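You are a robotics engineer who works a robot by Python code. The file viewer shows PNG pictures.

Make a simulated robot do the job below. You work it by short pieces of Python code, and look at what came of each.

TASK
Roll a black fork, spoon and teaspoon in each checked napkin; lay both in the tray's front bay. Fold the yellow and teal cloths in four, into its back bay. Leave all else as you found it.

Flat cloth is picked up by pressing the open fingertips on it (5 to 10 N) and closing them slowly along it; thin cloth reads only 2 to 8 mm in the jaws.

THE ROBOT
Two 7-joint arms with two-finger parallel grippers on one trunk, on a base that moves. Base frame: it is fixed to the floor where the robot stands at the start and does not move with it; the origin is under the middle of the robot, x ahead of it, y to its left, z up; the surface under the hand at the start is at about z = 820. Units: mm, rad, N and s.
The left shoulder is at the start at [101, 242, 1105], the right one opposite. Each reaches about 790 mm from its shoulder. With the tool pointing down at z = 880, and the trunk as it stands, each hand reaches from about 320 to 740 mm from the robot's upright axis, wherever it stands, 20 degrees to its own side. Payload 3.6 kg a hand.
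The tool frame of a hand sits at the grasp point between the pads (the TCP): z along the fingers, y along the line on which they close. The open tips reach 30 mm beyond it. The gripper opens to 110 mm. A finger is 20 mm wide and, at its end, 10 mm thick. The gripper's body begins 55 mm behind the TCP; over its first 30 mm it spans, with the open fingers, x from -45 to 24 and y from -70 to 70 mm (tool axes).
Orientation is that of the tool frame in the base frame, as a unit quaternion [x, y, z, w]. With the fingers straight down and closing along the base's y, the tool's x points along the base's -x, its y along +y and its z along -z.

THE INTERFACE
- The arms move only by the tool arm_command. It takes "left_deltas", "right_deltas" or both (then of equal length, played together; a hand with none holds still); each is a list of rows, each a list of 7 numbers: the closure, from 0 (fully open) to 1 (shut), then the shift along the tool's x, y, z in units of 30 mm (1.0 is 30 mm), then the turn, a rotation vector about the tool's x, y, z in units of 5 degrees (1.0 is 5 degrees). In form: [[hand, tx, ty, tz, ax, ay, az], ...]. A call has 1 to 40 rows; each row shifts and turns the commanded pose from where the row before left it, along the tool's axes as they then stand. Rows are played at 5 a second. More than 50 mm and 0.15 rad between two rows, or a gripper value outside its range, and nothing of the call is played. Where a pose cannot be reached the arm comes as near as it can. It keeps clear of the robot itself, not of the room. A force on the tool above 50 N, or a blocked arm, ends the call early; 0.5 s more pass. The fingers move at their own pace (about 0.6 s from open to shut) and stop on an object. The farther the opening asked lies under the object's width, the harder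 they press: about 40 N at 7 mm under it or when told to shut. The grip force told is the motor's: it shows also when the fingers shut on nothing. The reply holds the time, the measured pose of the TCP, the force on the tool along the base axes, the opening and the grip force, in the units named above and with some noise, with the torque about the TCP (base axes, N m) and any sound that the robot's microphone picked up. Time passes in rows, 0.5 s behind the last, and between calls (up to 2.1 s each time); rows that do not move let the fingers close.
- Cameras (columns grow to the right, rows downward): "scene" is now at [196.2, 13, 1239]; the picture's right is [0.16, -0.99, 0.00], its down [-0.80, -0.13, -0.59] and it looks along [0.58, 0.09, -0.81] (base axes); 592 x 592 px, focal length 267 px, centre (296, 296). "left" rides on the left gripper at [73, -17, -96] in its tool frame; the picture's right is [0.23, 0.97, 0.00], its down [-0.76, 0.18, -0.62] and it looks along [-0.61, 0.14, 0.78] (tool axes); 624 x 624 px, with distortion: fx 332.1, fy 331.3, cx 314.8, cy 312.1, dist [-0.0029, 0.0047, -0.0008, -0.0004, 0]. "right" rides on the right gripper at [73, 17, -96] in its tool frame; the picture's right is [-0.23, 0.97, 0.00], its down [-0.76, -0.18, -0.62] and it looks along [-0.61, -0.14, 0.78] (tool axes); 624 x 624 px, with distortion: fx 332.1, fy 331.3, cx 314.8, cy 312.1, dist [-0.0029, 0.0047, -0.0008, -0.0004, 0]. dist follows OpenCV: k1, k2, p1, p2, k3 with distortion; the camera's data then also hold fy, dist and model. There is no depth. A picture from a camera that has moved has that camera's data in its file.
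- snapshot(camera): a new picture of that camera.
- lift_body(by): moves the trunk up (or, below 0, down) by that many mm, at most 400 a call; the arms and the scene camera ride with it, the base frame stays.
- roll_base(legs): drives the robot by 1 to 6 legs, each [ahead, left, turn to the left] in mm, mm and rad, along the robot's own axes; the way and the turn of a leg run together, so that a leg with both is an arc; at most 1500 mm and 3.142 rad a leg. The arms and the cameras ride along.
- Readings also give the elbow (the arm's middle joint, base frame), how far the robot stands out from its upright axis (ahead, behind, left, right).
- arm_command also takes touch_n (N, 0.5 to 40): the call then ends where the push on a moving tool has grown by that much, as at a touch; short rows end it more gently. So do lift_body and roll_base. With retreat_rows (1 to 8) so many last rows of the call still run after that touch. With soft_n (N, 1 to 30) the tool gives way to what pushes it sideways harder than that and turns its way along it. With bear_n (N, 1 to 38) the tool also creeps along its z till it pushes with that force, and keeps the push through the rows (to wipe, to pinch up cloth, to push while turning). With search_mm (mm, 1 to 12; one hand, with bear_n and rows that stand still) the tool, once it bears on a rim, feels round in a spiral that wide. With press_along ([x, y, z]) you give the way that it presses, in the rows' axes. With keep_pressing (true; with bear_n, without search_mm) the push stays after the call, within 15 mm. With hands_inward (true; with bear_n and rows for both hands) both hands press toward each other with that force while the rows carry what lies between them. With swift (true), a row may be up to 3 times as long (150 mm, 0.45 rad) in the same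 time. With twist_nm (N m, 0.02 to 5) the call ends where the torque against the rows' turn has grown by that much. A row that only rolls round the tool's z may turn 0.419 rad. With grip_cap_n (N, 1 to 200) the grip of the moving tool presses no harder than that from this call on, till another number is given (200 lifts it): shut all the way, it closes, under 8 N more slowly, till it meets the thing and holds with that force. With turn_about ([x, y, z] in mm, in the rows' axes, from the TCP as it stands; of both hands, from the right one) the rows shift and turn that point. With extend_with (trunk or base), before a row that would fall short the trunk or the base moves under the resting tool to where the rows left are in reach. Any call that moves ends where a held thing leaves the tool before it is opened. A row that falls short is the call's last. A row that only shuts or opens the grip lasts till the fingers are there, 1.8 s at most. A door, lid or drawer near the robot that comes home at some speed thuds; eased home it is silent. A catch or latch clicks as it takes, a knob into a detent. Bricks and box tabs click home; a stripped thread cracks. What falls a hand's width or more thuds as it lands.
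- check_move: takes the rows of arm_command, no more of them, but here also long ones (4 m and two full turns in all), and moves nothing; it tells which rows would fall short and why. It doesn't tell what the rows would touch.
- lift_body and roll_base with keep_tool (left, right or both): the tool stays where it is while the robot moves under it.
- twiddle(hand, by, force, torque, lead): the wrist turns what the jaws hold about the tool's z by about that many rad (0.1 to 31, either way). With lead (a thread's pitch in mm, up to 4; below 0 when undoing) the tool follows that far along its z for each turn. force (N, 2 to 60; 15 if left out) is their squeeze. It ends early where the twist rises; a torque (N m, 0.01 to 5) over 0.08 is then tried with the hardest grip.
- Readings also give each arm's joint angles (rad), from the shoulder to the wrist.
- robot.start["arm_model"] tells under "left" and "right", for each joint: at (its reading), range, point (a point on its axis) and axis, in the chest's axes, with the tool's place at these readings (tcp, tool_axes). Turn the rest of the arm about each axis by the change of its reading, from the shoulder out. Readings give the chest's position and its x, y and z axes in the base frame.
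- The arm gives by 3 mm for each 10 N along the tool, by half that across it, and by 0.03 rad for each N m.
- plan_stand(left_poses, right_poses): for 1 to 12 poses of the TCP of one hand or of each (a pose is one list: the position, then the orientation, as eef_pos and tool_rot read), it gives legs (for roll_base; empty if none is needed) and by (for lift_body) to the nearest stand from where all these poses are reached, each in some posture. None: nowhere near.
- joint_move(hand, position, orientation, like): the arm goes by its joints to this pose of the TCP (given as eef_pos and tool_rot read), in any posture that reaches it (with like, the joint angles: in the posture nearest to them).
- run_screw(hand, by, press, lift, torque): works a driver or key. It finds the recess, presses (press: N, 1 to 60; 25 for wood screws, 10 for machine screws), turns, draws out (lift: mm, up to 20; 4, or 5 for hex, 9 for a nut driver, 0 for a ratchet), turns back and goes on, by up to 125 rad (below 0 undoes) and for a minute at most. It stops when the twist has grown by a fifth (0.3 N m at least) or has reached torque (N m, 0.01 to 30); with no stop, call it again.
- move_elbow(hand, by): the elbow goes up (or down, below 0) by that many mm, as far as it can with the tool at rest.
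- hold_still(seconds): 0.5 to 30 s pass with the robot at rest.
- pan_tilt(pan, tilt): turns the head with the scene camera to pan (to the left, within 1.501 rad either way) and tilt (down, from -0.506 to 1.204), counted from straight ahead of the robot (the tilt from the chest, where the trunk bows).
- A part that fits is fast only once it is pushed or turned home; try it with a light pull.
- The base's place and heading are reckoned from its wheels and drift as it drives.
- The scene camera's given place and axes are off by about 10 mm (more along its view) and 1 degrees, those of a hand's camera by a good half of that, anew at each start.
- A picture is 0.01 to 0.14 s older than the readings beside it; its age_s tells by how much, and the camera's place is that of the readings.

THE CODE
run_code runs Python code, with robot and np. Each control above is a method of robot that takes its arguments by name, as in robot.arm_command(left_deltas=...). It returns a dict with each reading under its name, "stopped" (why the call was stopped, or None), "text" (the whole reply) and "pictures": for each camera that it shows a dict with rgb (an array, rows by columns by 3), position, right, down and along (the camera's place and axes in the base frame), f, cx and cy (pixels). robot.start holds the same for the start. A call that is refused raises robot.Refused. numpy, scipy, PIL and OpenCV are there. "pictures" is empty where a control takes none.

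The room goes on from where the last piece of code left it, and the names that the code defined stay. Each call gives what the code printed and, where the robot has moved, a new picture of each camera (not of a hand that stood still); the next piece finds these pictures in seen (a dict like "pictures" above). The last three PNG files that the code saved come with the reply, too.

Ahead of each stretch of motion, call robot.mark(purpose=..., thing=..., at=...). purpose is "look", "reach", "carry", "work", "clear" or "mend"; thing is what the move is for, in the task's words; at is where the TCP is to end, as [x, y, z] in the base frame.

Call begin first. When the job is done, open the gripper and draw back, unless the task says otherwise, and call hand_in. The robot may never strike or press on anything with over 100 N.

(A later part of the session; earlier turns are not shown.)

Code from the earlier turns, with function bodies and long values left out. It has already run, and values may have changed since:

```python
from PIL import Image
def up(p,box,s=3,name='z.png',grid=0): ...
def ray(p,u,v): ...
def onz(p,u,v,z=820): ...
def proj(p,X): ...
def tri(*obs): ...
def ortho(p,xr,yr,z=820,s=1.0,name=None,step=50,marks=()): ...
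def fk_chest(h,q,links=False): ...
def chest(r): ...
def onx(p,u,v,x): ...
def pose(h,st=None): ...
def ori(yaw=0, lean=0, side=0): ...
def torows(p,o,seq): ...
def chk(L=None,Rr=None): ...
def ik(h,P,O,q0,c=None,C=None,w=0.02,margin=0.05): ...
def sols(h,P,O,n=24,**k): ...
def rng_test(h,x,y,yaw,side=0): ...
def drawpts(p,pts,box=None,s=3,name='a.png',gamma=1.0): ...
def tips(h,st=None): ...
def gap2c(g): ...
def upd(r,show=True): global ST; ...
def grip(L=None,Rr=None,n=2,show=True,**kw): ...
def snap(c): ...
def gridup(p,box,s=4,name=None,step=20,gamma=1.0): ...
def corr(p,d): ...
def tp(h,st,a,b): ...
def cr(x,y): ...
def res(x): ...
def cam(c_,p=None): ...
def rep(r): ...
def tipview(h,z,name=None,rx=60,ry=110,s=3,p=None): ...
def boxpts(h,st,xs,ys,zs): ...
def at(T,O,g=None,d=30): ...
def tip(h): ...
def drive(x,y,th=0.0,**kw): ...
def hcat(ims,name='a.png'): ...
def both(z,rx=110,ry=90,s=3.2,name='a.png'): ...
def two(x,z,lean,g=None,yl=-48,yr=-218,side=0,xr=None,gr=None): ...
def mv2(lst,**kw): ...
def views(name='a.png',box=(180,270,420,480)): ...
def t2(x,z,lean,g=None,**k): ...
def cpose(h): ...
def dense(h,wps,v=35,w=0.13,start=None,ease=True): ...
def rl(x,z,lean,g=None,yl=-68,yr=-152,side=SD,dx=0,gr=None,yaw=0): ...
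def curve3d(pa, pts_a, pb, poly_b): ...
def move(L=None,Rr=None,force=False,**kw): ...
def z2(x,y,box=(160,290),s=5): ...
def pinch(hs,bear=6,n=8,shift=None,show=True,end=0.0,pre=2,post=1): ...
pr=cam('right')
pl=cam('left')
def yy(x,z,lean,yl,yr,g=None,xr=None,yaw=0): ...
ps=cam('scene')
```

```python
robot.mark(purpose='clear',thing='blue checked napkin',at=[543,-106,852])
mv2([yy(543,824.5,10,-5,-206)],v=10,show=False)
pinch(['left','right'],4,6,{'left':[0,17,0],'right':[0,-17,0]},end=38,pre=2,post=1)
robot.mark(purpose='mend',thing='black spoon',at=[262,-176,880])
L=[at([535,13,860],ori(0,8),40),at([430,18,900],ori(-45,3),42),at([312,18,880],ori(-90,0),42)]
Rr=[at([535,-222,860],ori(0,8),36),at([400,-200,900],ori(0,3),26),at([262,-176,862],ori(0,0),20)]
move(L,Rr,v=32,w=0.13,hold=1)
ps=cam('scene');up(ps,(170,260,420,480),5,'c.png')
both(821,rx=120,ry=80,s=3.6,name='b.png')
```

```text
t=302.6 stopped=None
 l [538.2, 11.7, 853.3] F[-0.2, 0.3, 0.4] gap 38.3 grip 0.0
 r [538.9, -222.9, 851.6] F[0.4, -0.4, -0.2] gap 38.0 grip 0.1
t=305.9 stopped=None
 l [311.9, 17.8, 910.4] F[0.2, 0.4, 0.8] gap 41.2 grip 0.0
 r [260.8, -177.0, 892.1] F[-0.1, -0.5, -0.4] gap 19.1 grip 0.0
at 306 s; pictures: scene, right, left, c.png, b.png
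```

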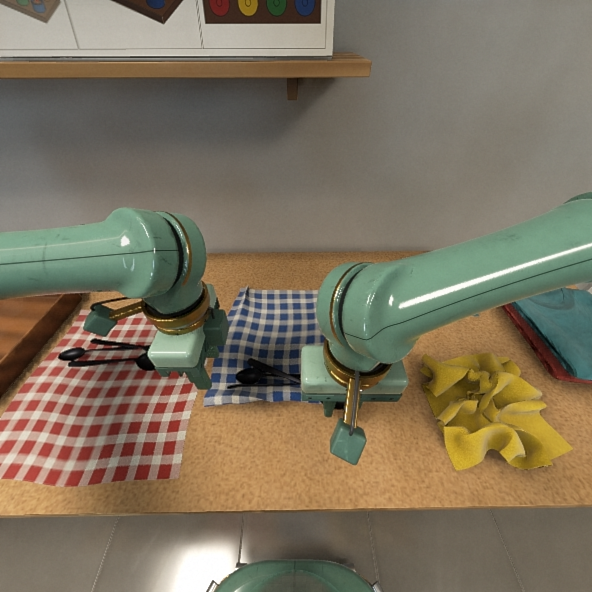

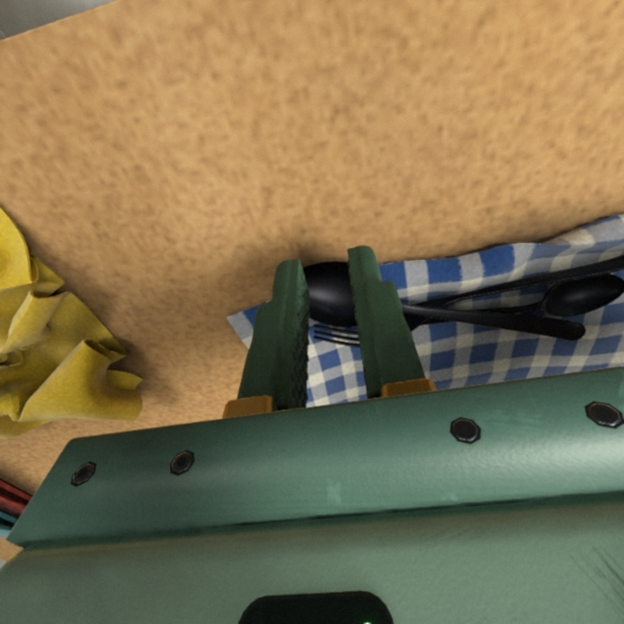

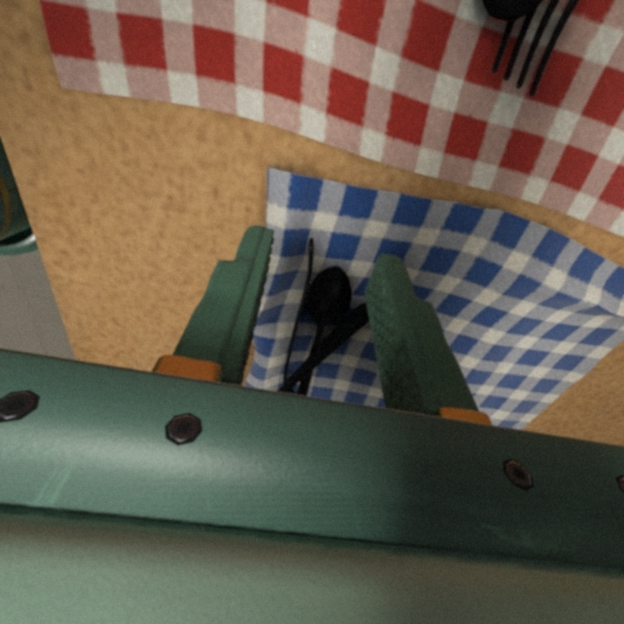

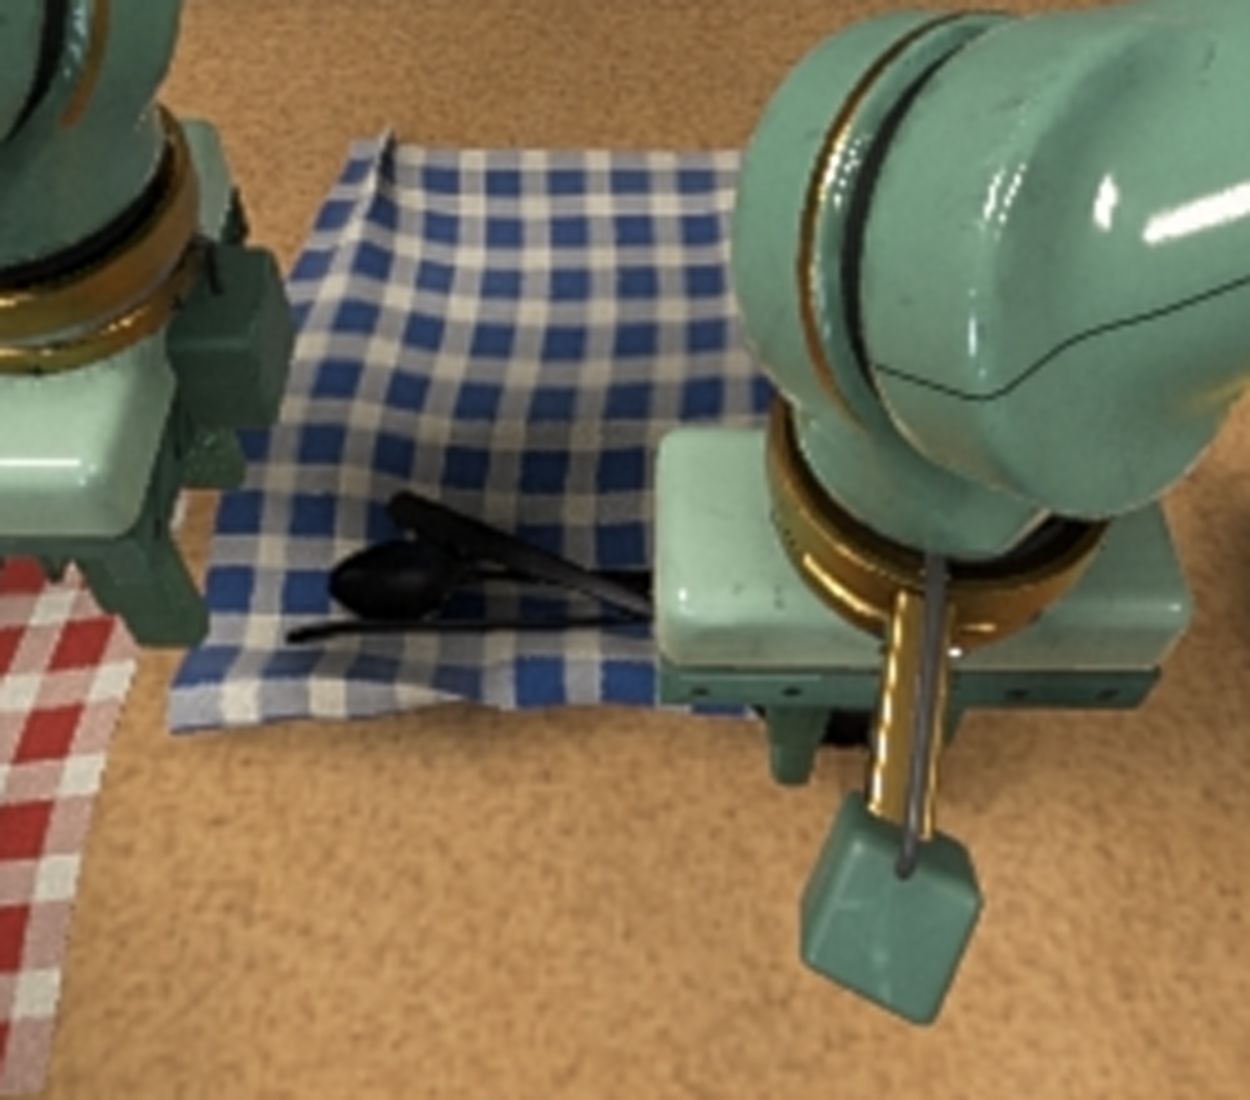

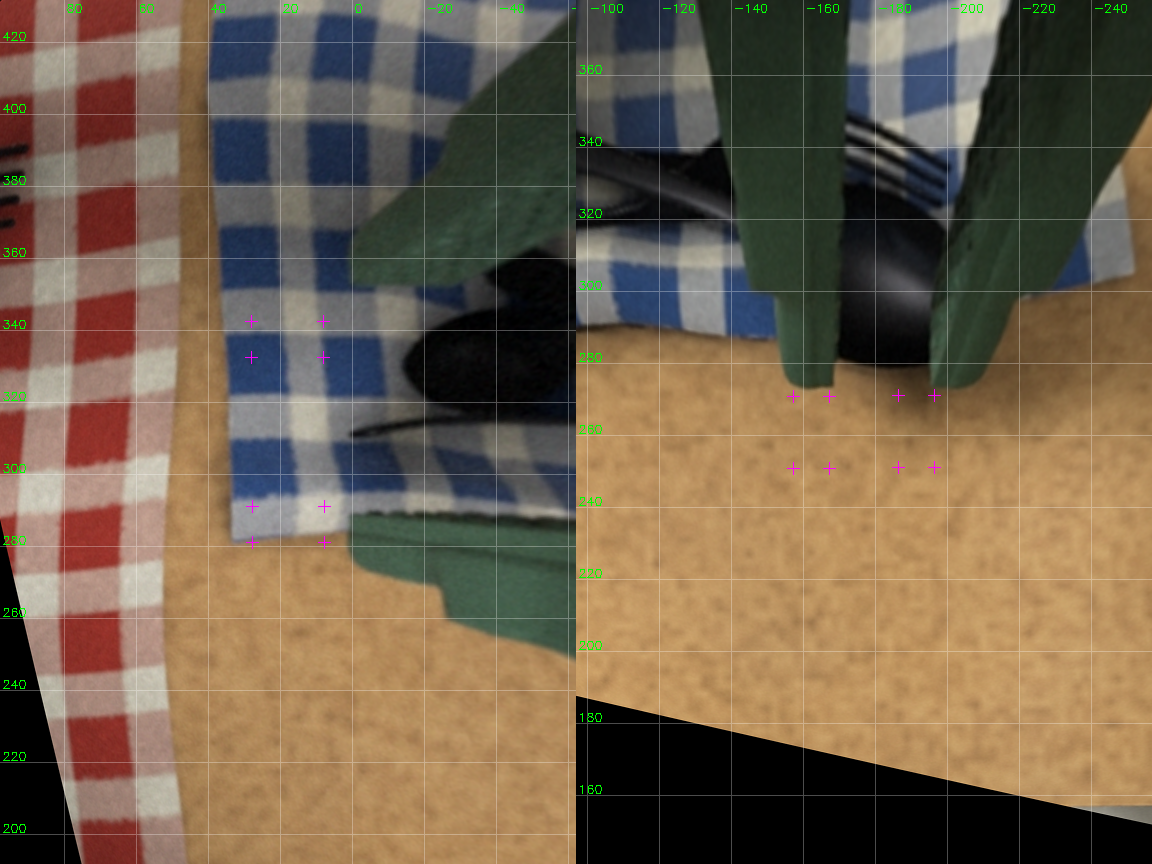

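```python
robot.mark(purpose='mend',thing='black spoon',at=[318,-175,854])
move(Rr=[at([262,-176,835],ori(0,0),16),at([265,-176,824],ori(0,0),16),at([285,-176,823.8],ori(0,0),16),at([318,-174,824],ori(0,0),16)],v=12,hold=1)
pr=cam('right');a=drawpts(pr,[],(150,130,624,400),2.5,'a.png',0.7)
robot.mark(purpose='reach',thing='blue checked napkin',at=[325,-232,900])
move(Rr=[at([310,-176,845],ori(0,0),20),at([312,-205,875],ori(40,0),34),at([325,-232,872],ori(90,0),42)],v=24,w=0.14,hold=1)
ps=cam('scene');up(ps,(170,260,420,480),5,'c.png')
both(821,rx=120,ry=80,s=3.6,name='b.png')
```

```text
t=308.1 stopped=None
 l [311.8, 17.9, 910.4] F[0.2, 0.5, 0.6] gap 41.2 grip 0.0
 r [318.2, -173.7, 854.4] F[-0.3, -0.3, -0.3] gap 16.2 grip 0.0
t=311.8 stopped=None
 l [311.8, 17.8, 910.4] F[-0.1, 0.2, 0.7] gap 41.2 grip 0.0
 r [325.6, -232.8, 901.6] F[-0.1, -0.4, -0.3] gap 43.2 grip 0.1
at 312 s; pictures: scene, right, a.png, c.png, b.png
```

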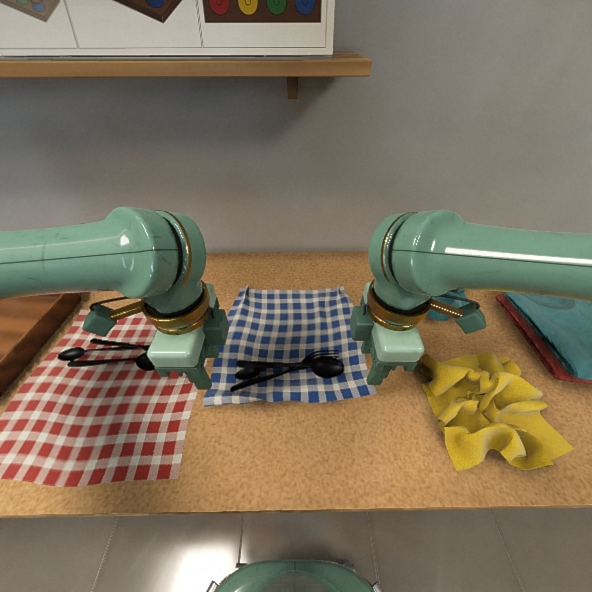

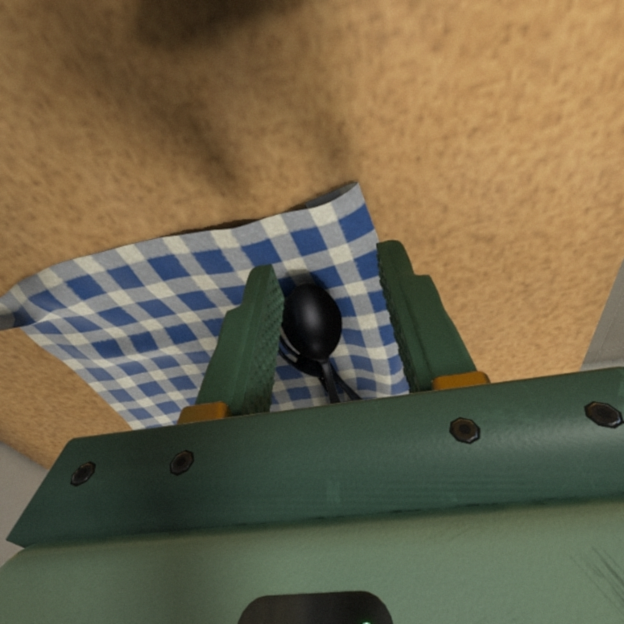

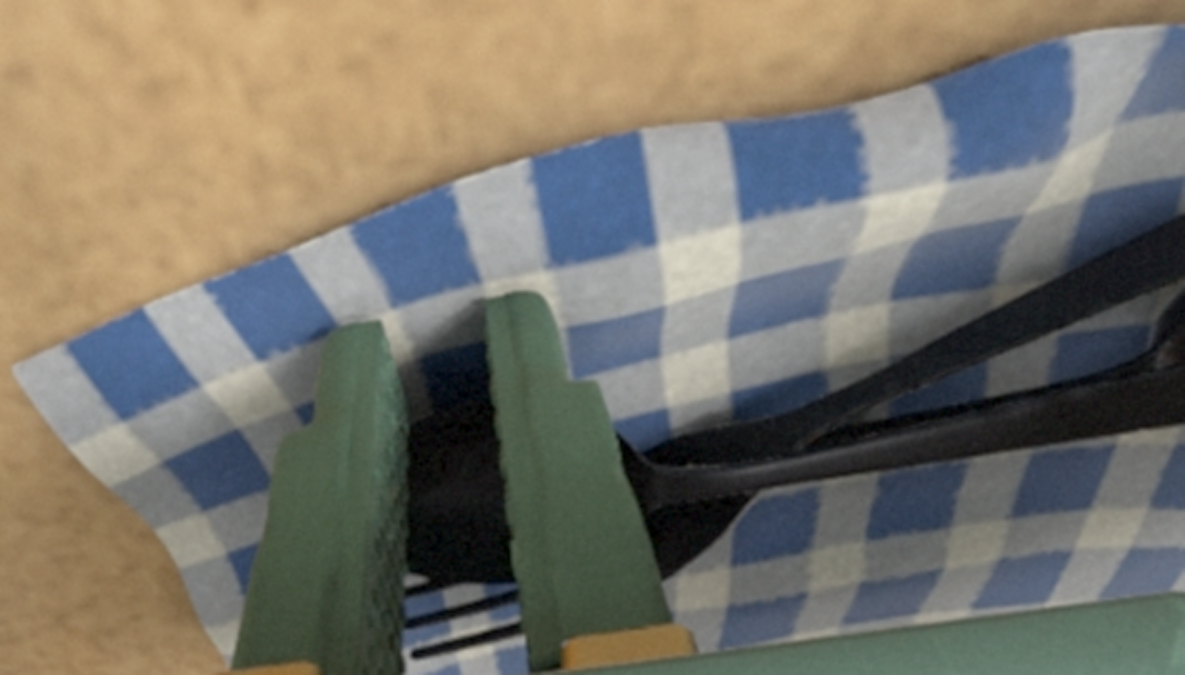

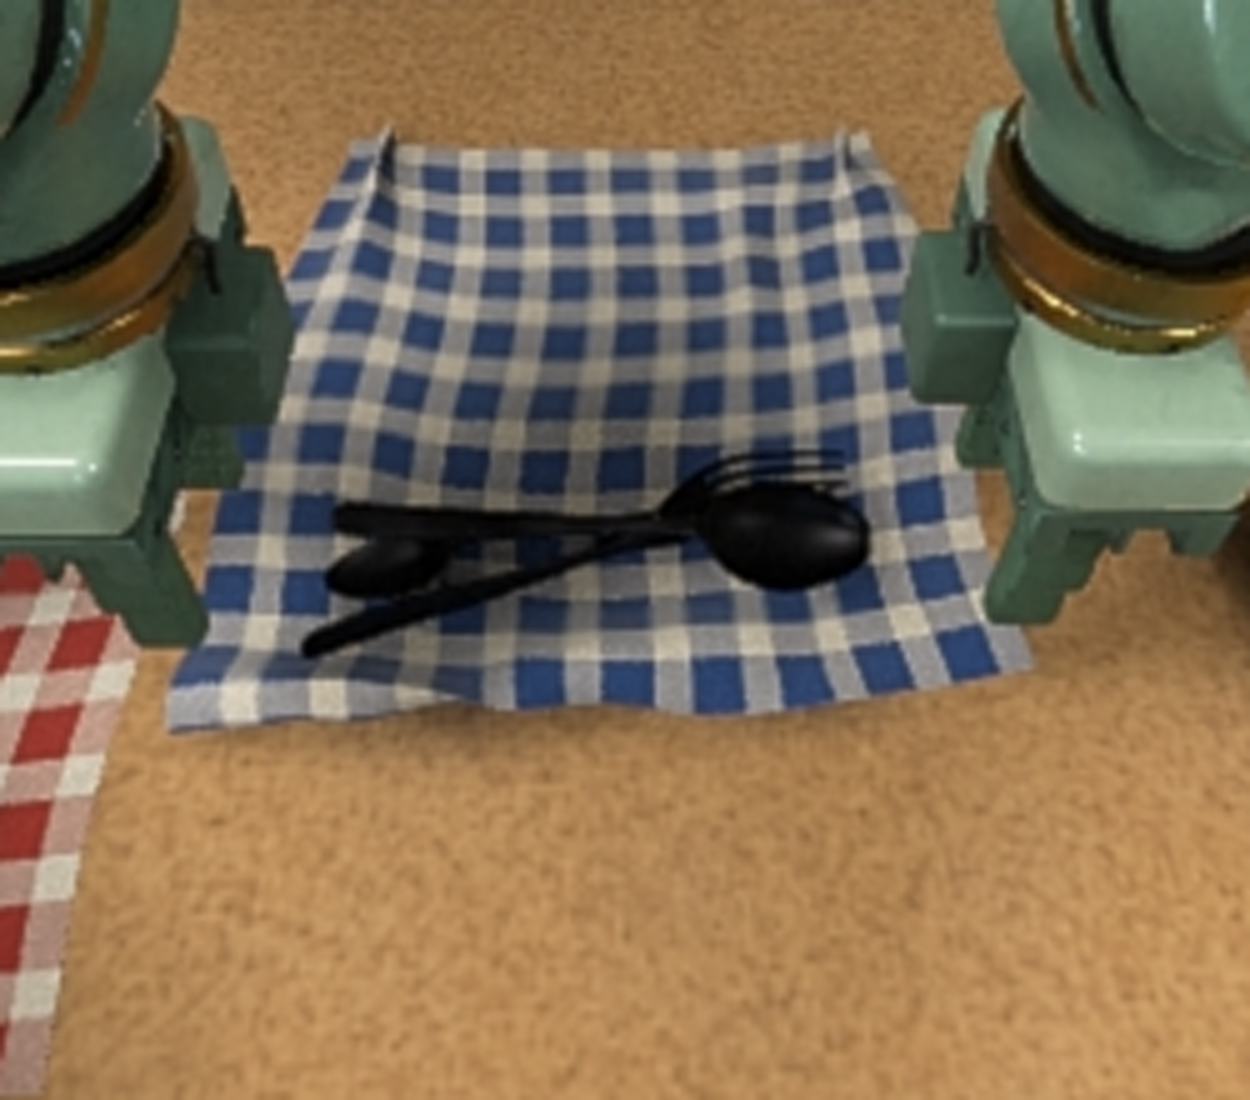

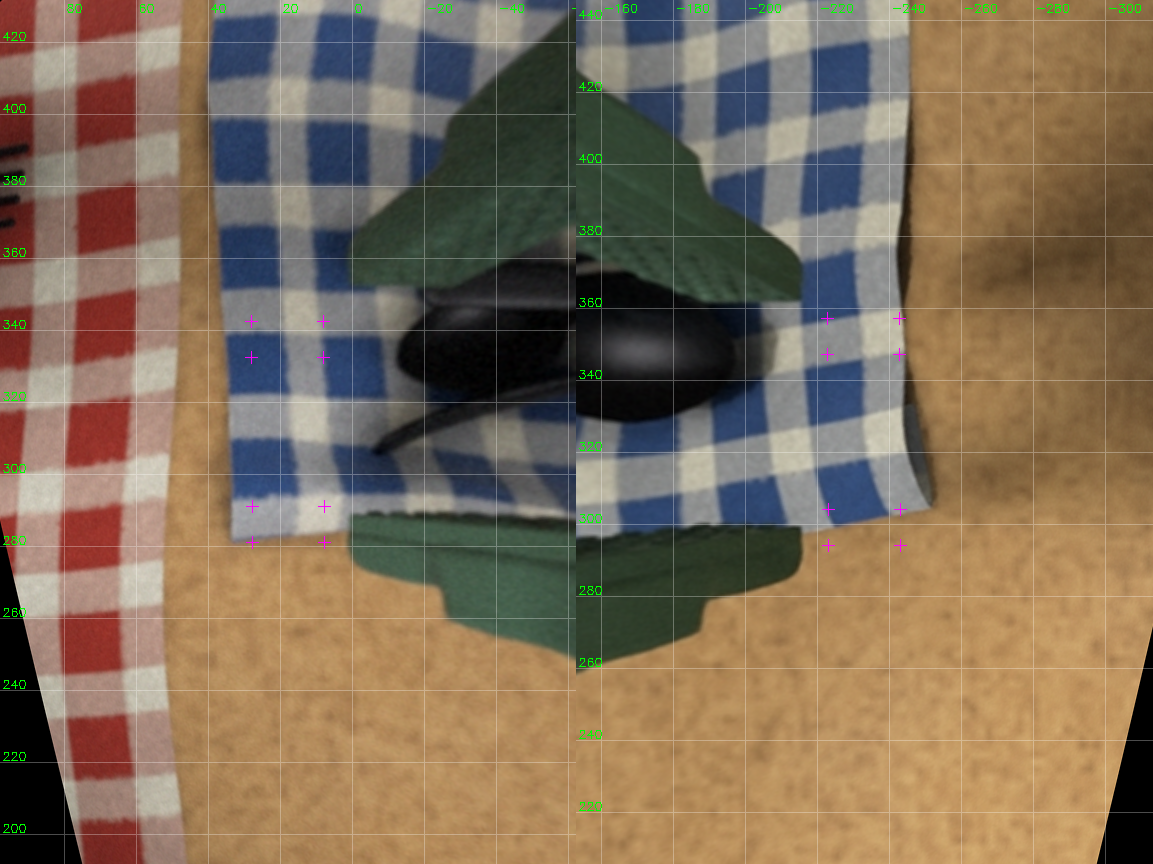

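```python
robot.mark(purpose='reach',thing='blue checked napkin',at=[309,20,853])
move(L=[at([272,-4,848],ori(-90,0),40),at([268,-6,826],ori(-90,0),40),at([280,-6,824.5],ori(-90,0),40),at([294,-5,824.5],ori(-90,0),40),at([294,10,830],ori(-90,0),40),at([308,21,830],ori(-90,0),40)],v=13,show=False)
move([at([308.5,21,823.5],ori(-90,0),40)],[at([328,-231,845],ori(96,0),40),at([328,-231,823.5],ori(96,0),40)],v=16,hold=1)
both(821,rx=100,ry=70,s=4,name='a.png')
robot.mark(purpose='work',thing='blue checked napkin',at=[320,-105,850])
pinch(['left','right'],8,9,[7,0,0],pre=3,post=3)
ps=cam('scene');up(ps,(170,260,420,480),5,'c.png')
both(821,rx=100,ry=70,s=4,name='b.png')
```

```text
t=315.8 stopped=None
 l [309.3, 20.4, 854.1] F[-0.3, 0.1, 0.7] gap 41.2 grip 0.2
 r [327.7, -230.9, 853.6] F[0.0, -0.6, -0.2] gap 40.0 grip 0.1
t=321.0 stopped=None
 l [314.9, 20.7, 850.0] F[-2.3, 1.4, 8.9] gap 2.0 grip 20.7
 r [332.6, -230.1, 849.3] F[-4.3, -1.7, 7.9] gap 2.0 grip 20.9
at 321 s; pictures: scene, right, left, a.png, c.png, b.png
```

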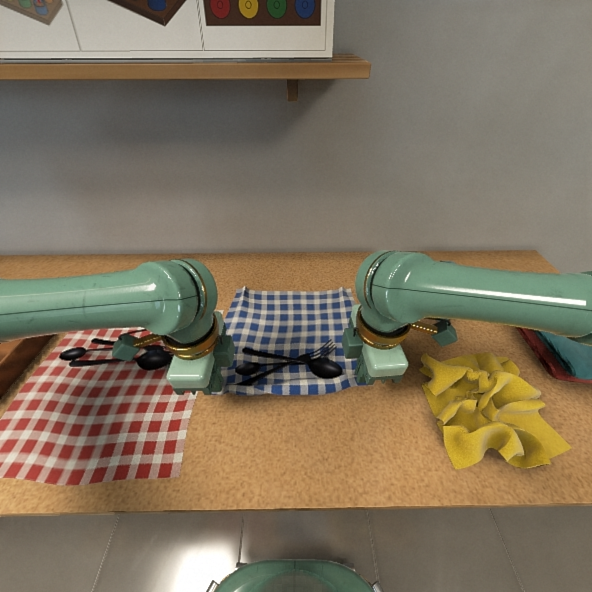

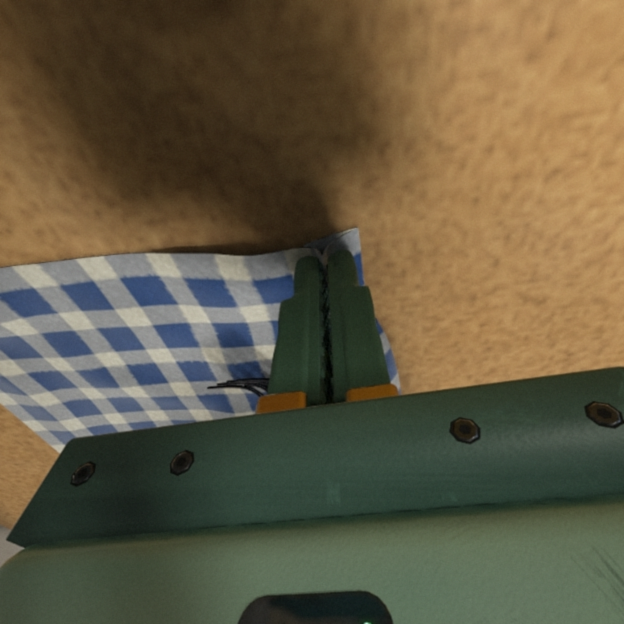

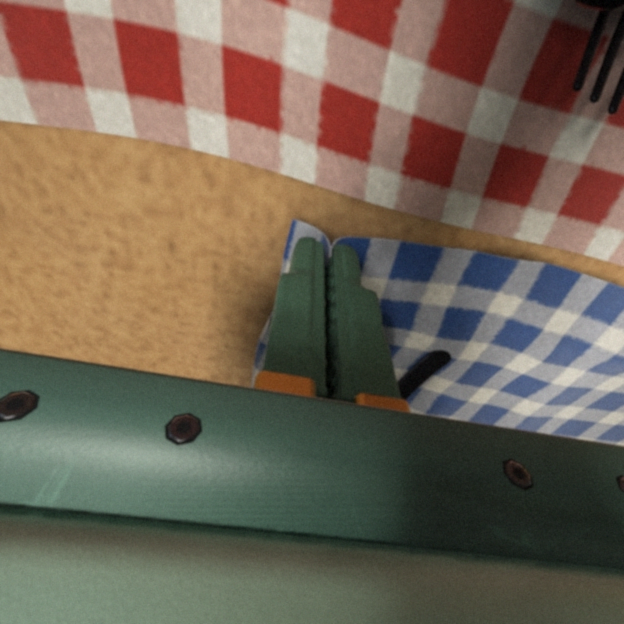

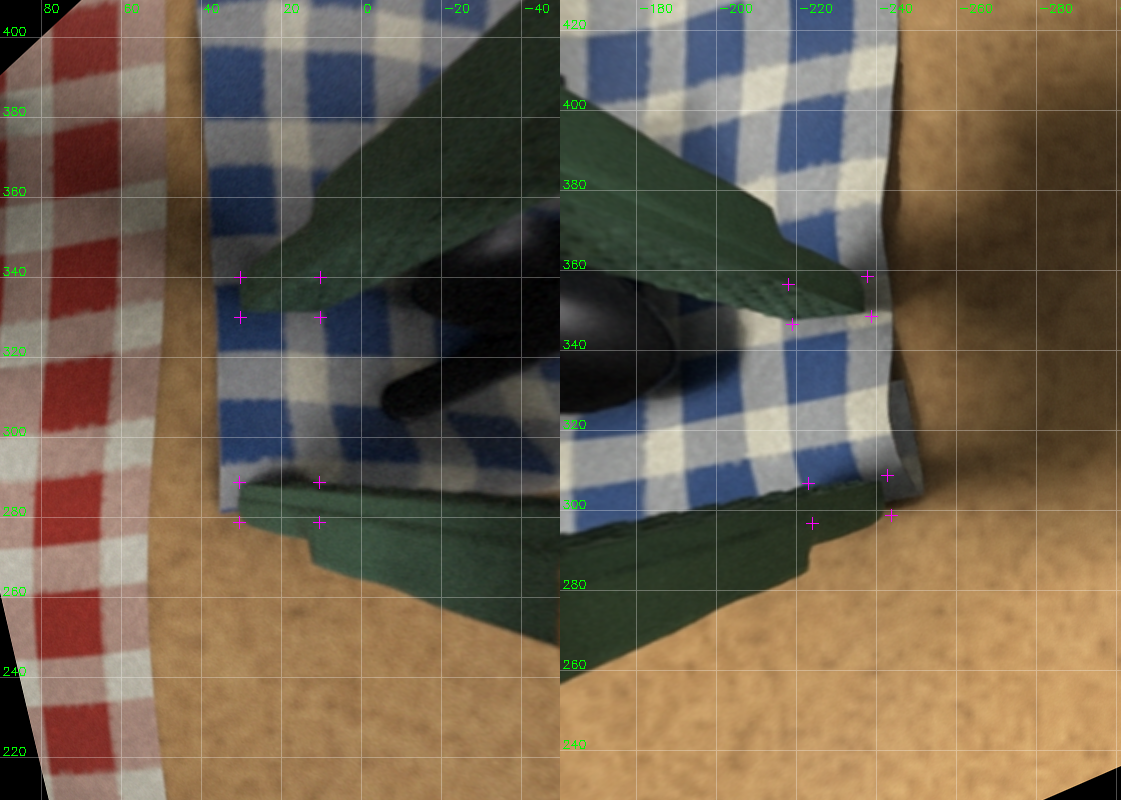

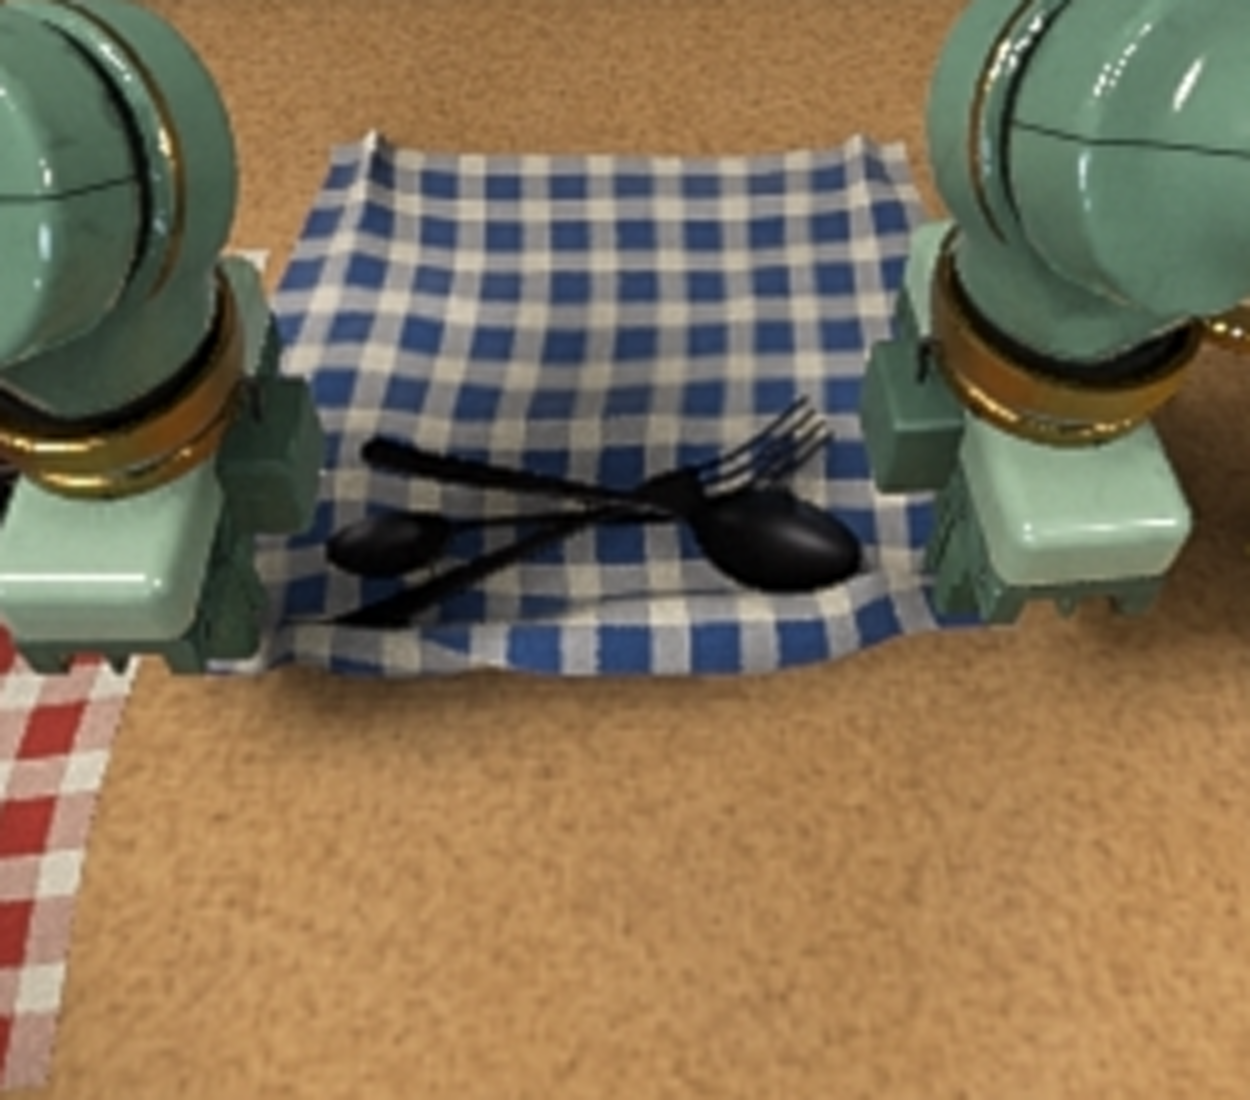

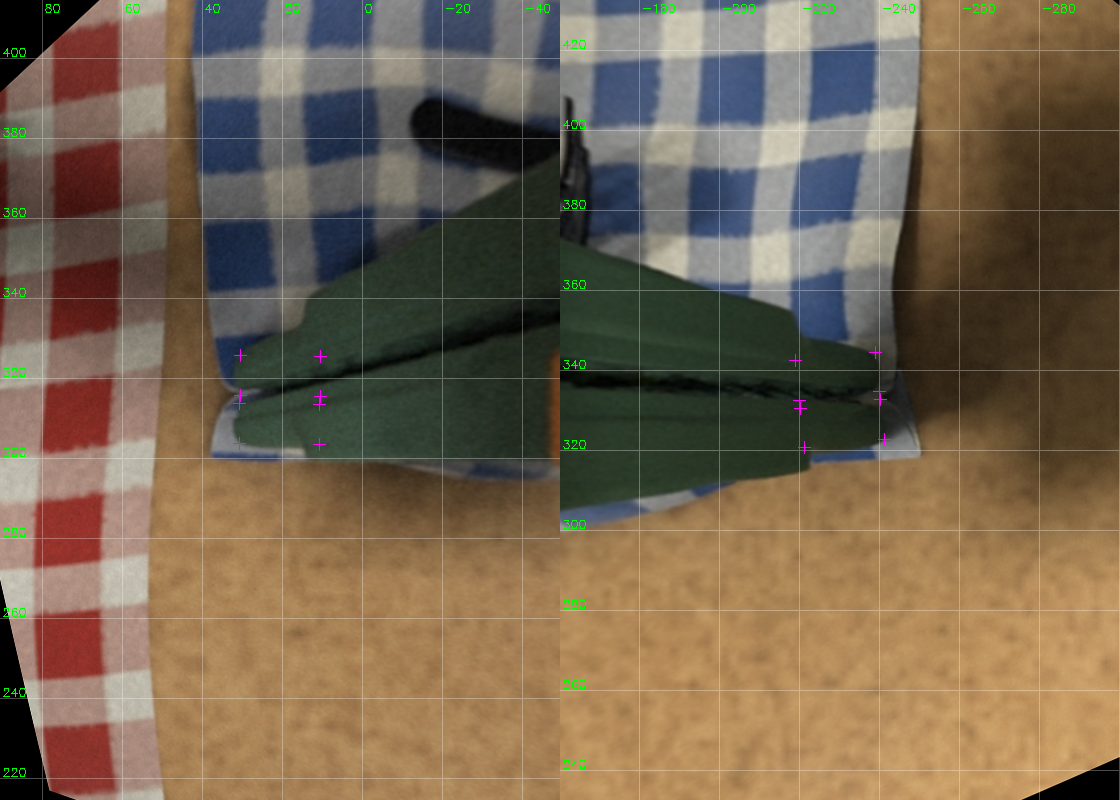

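```python
robot.mark(purpose='work',thing='blue checked napkin',at=[385,-105,905])
def xx(xl,zl,xr,zr,lean=0,g=None,yl=21,yr=-231,yawl=-90,yawr=90): return at([xl,yl,zl],ori(yawl,lean),g),at([xr,yr,zr],ori(yawr,lean),g)
mv2([xx(322,836,337,832,yawr=94),xx(350,862,358,850,yawr=92),xx(384,886,386,870)],v=10,hold=2)
ps=cam('scene');up(ps,(170,260,420,480),5,'c.png')
pr=cam('right');pl=cam('left');hcat([drawpts(pl,[],(200,130,560,420),2.4,None,0.7),drawpts(pr,[],(100,130,460,420),2.4,None,0.7)],'a.png')
```

```text
t=323.5 stopped=None
 l [384.8, 21.3, 916.7] F[-0.1, 0.1, 0.4] gap 2.0 grip 20.3
 r [388.1, -231.3, 899.6] F[-0.1, -0.2, -0.5] gap 2.0 grip 20.3
at 324 s; pictures: scene, right, left, c.png, a.png
```

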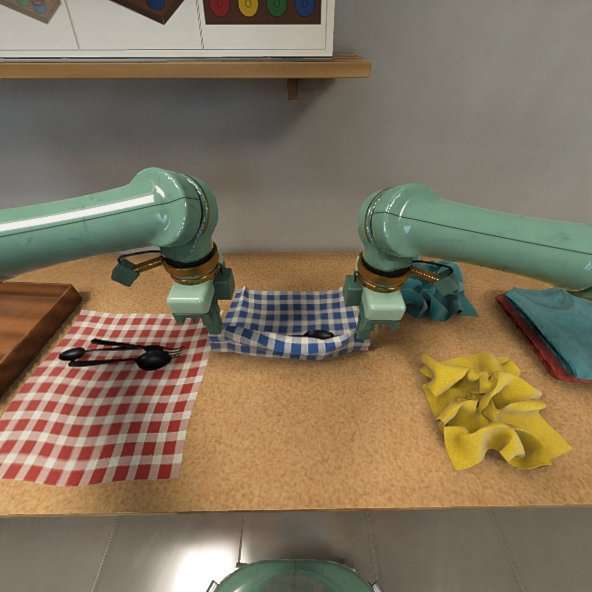

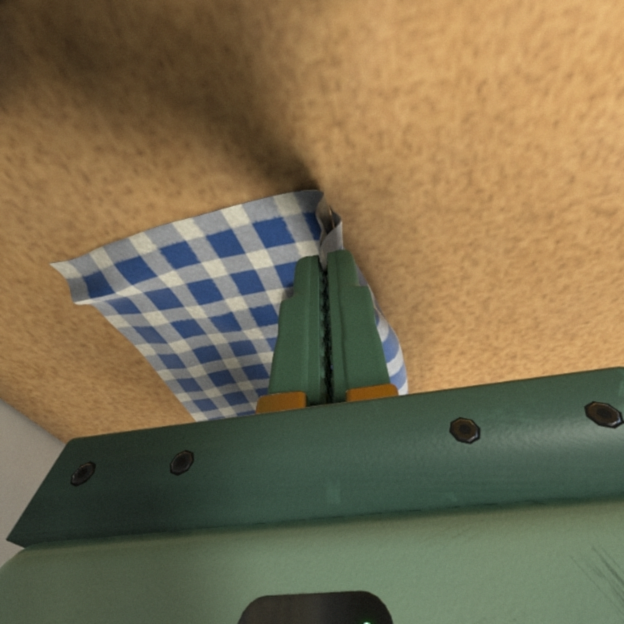

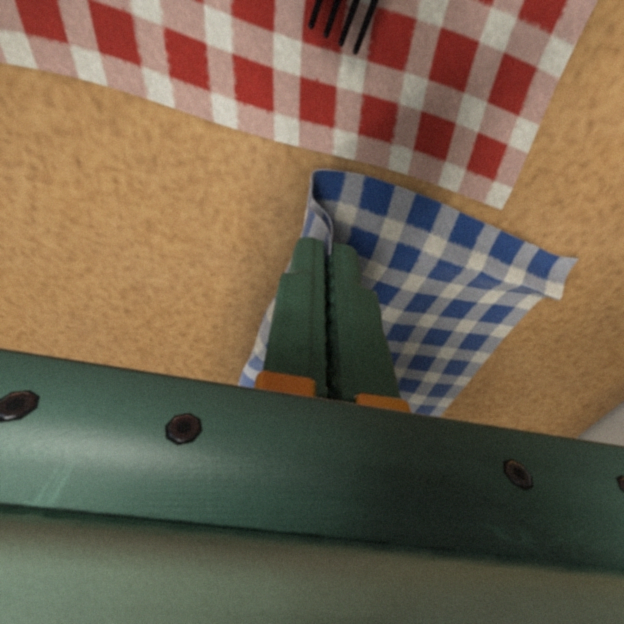

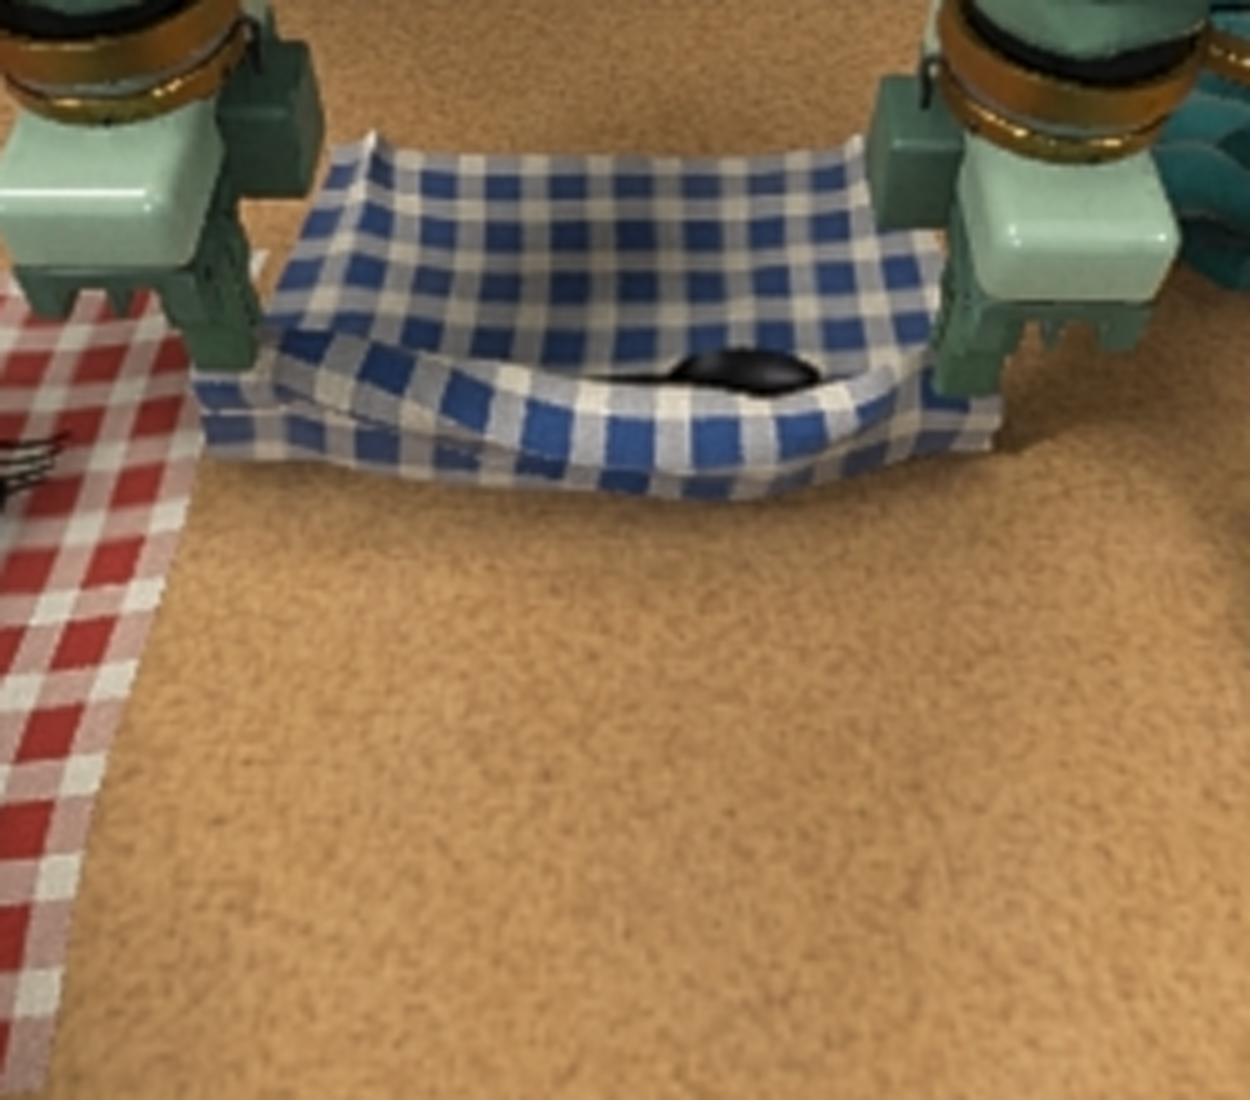

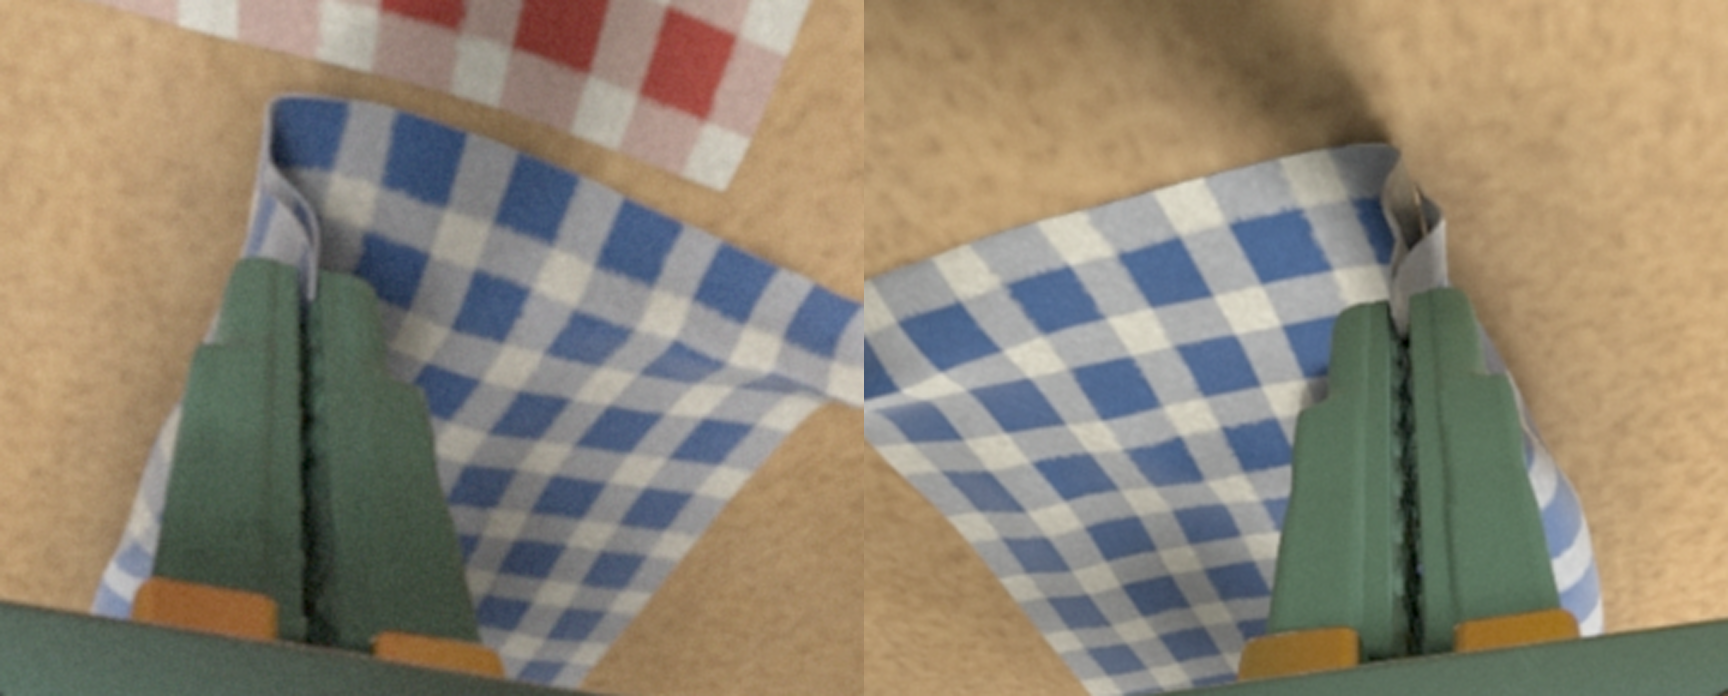

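```python
ps=cam('scene')
a=ortho(ps,(300,580),(-290,90),828,3,None,step=20)
Image.fromarray(a).save('a.png')
both(821,rx=180,ry=70,s=3,name='b.png')
```

```text
at 324 s; pictures: a.png, b.png
```

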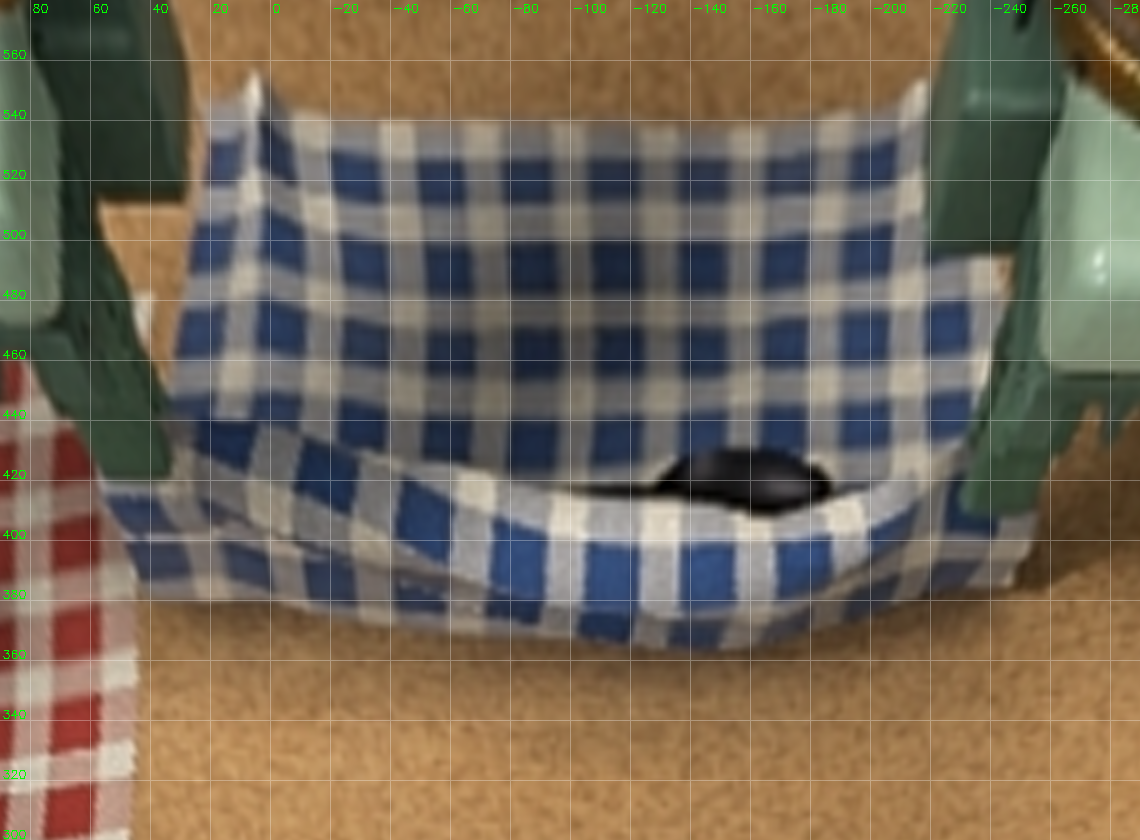

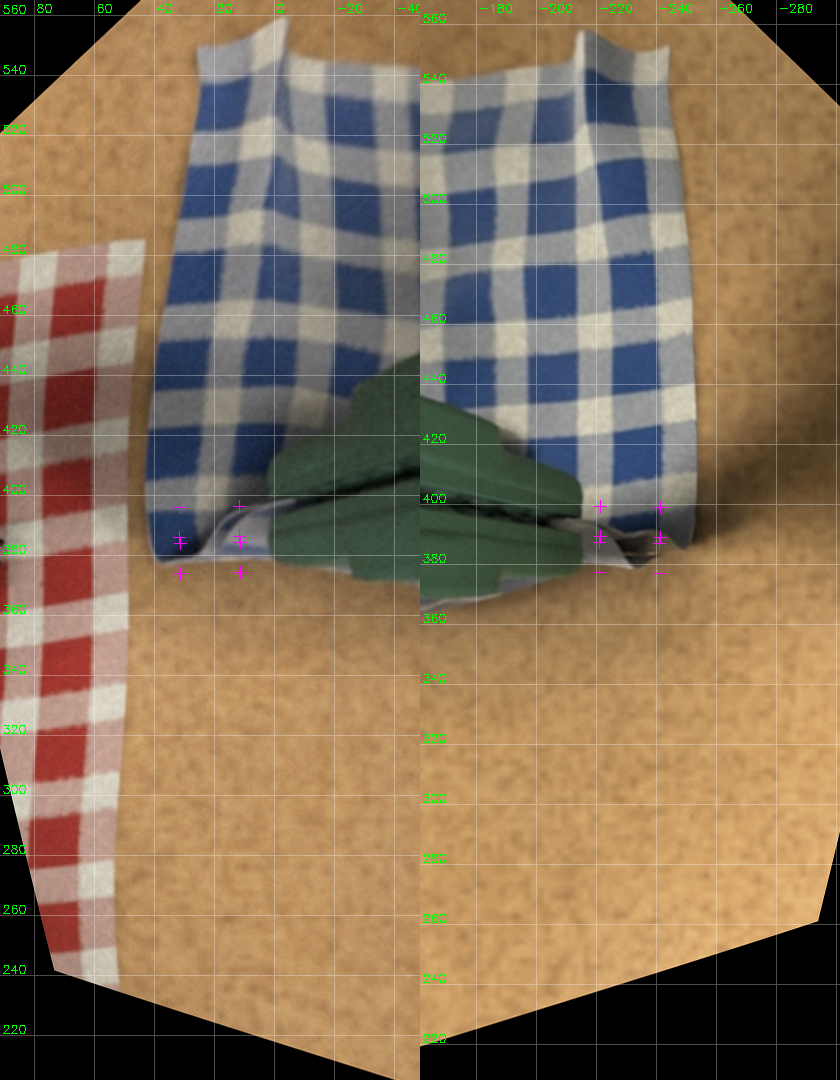

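```python
mv2([xx(396,884,398,870,yl=24,yr=-234),xx(414,872,416,860,yl=26,yr=-236)],v=8,hold=2)
ps=cam('scene');up(ps,(170,260,420,420),5,'c.png')
a=ortho(ps,(300,580),(-290,90),828,3,'a.png',step=20)
pr=cam('right');pl=cam('left');hcat([drawpts(pl,[],(200,130,560,420),2.4,None,0.7),drawpts(pr,[],(100,130,460,420),2.4,None,0.7)],'b.png')
```

```text
t=325.1 stopped=None
 l [414.0, 25.6, 901.9] F[-0.3, 0.1, 0.7] gap 2.0 grip 20.8
 r [415.4, -236.0, 889.9] F[-0.2, -0.4, -0.3] gap 2.0 grip 20.4
at 325 s; pictures: scene, right, left, c.png, a.png, b.png
```

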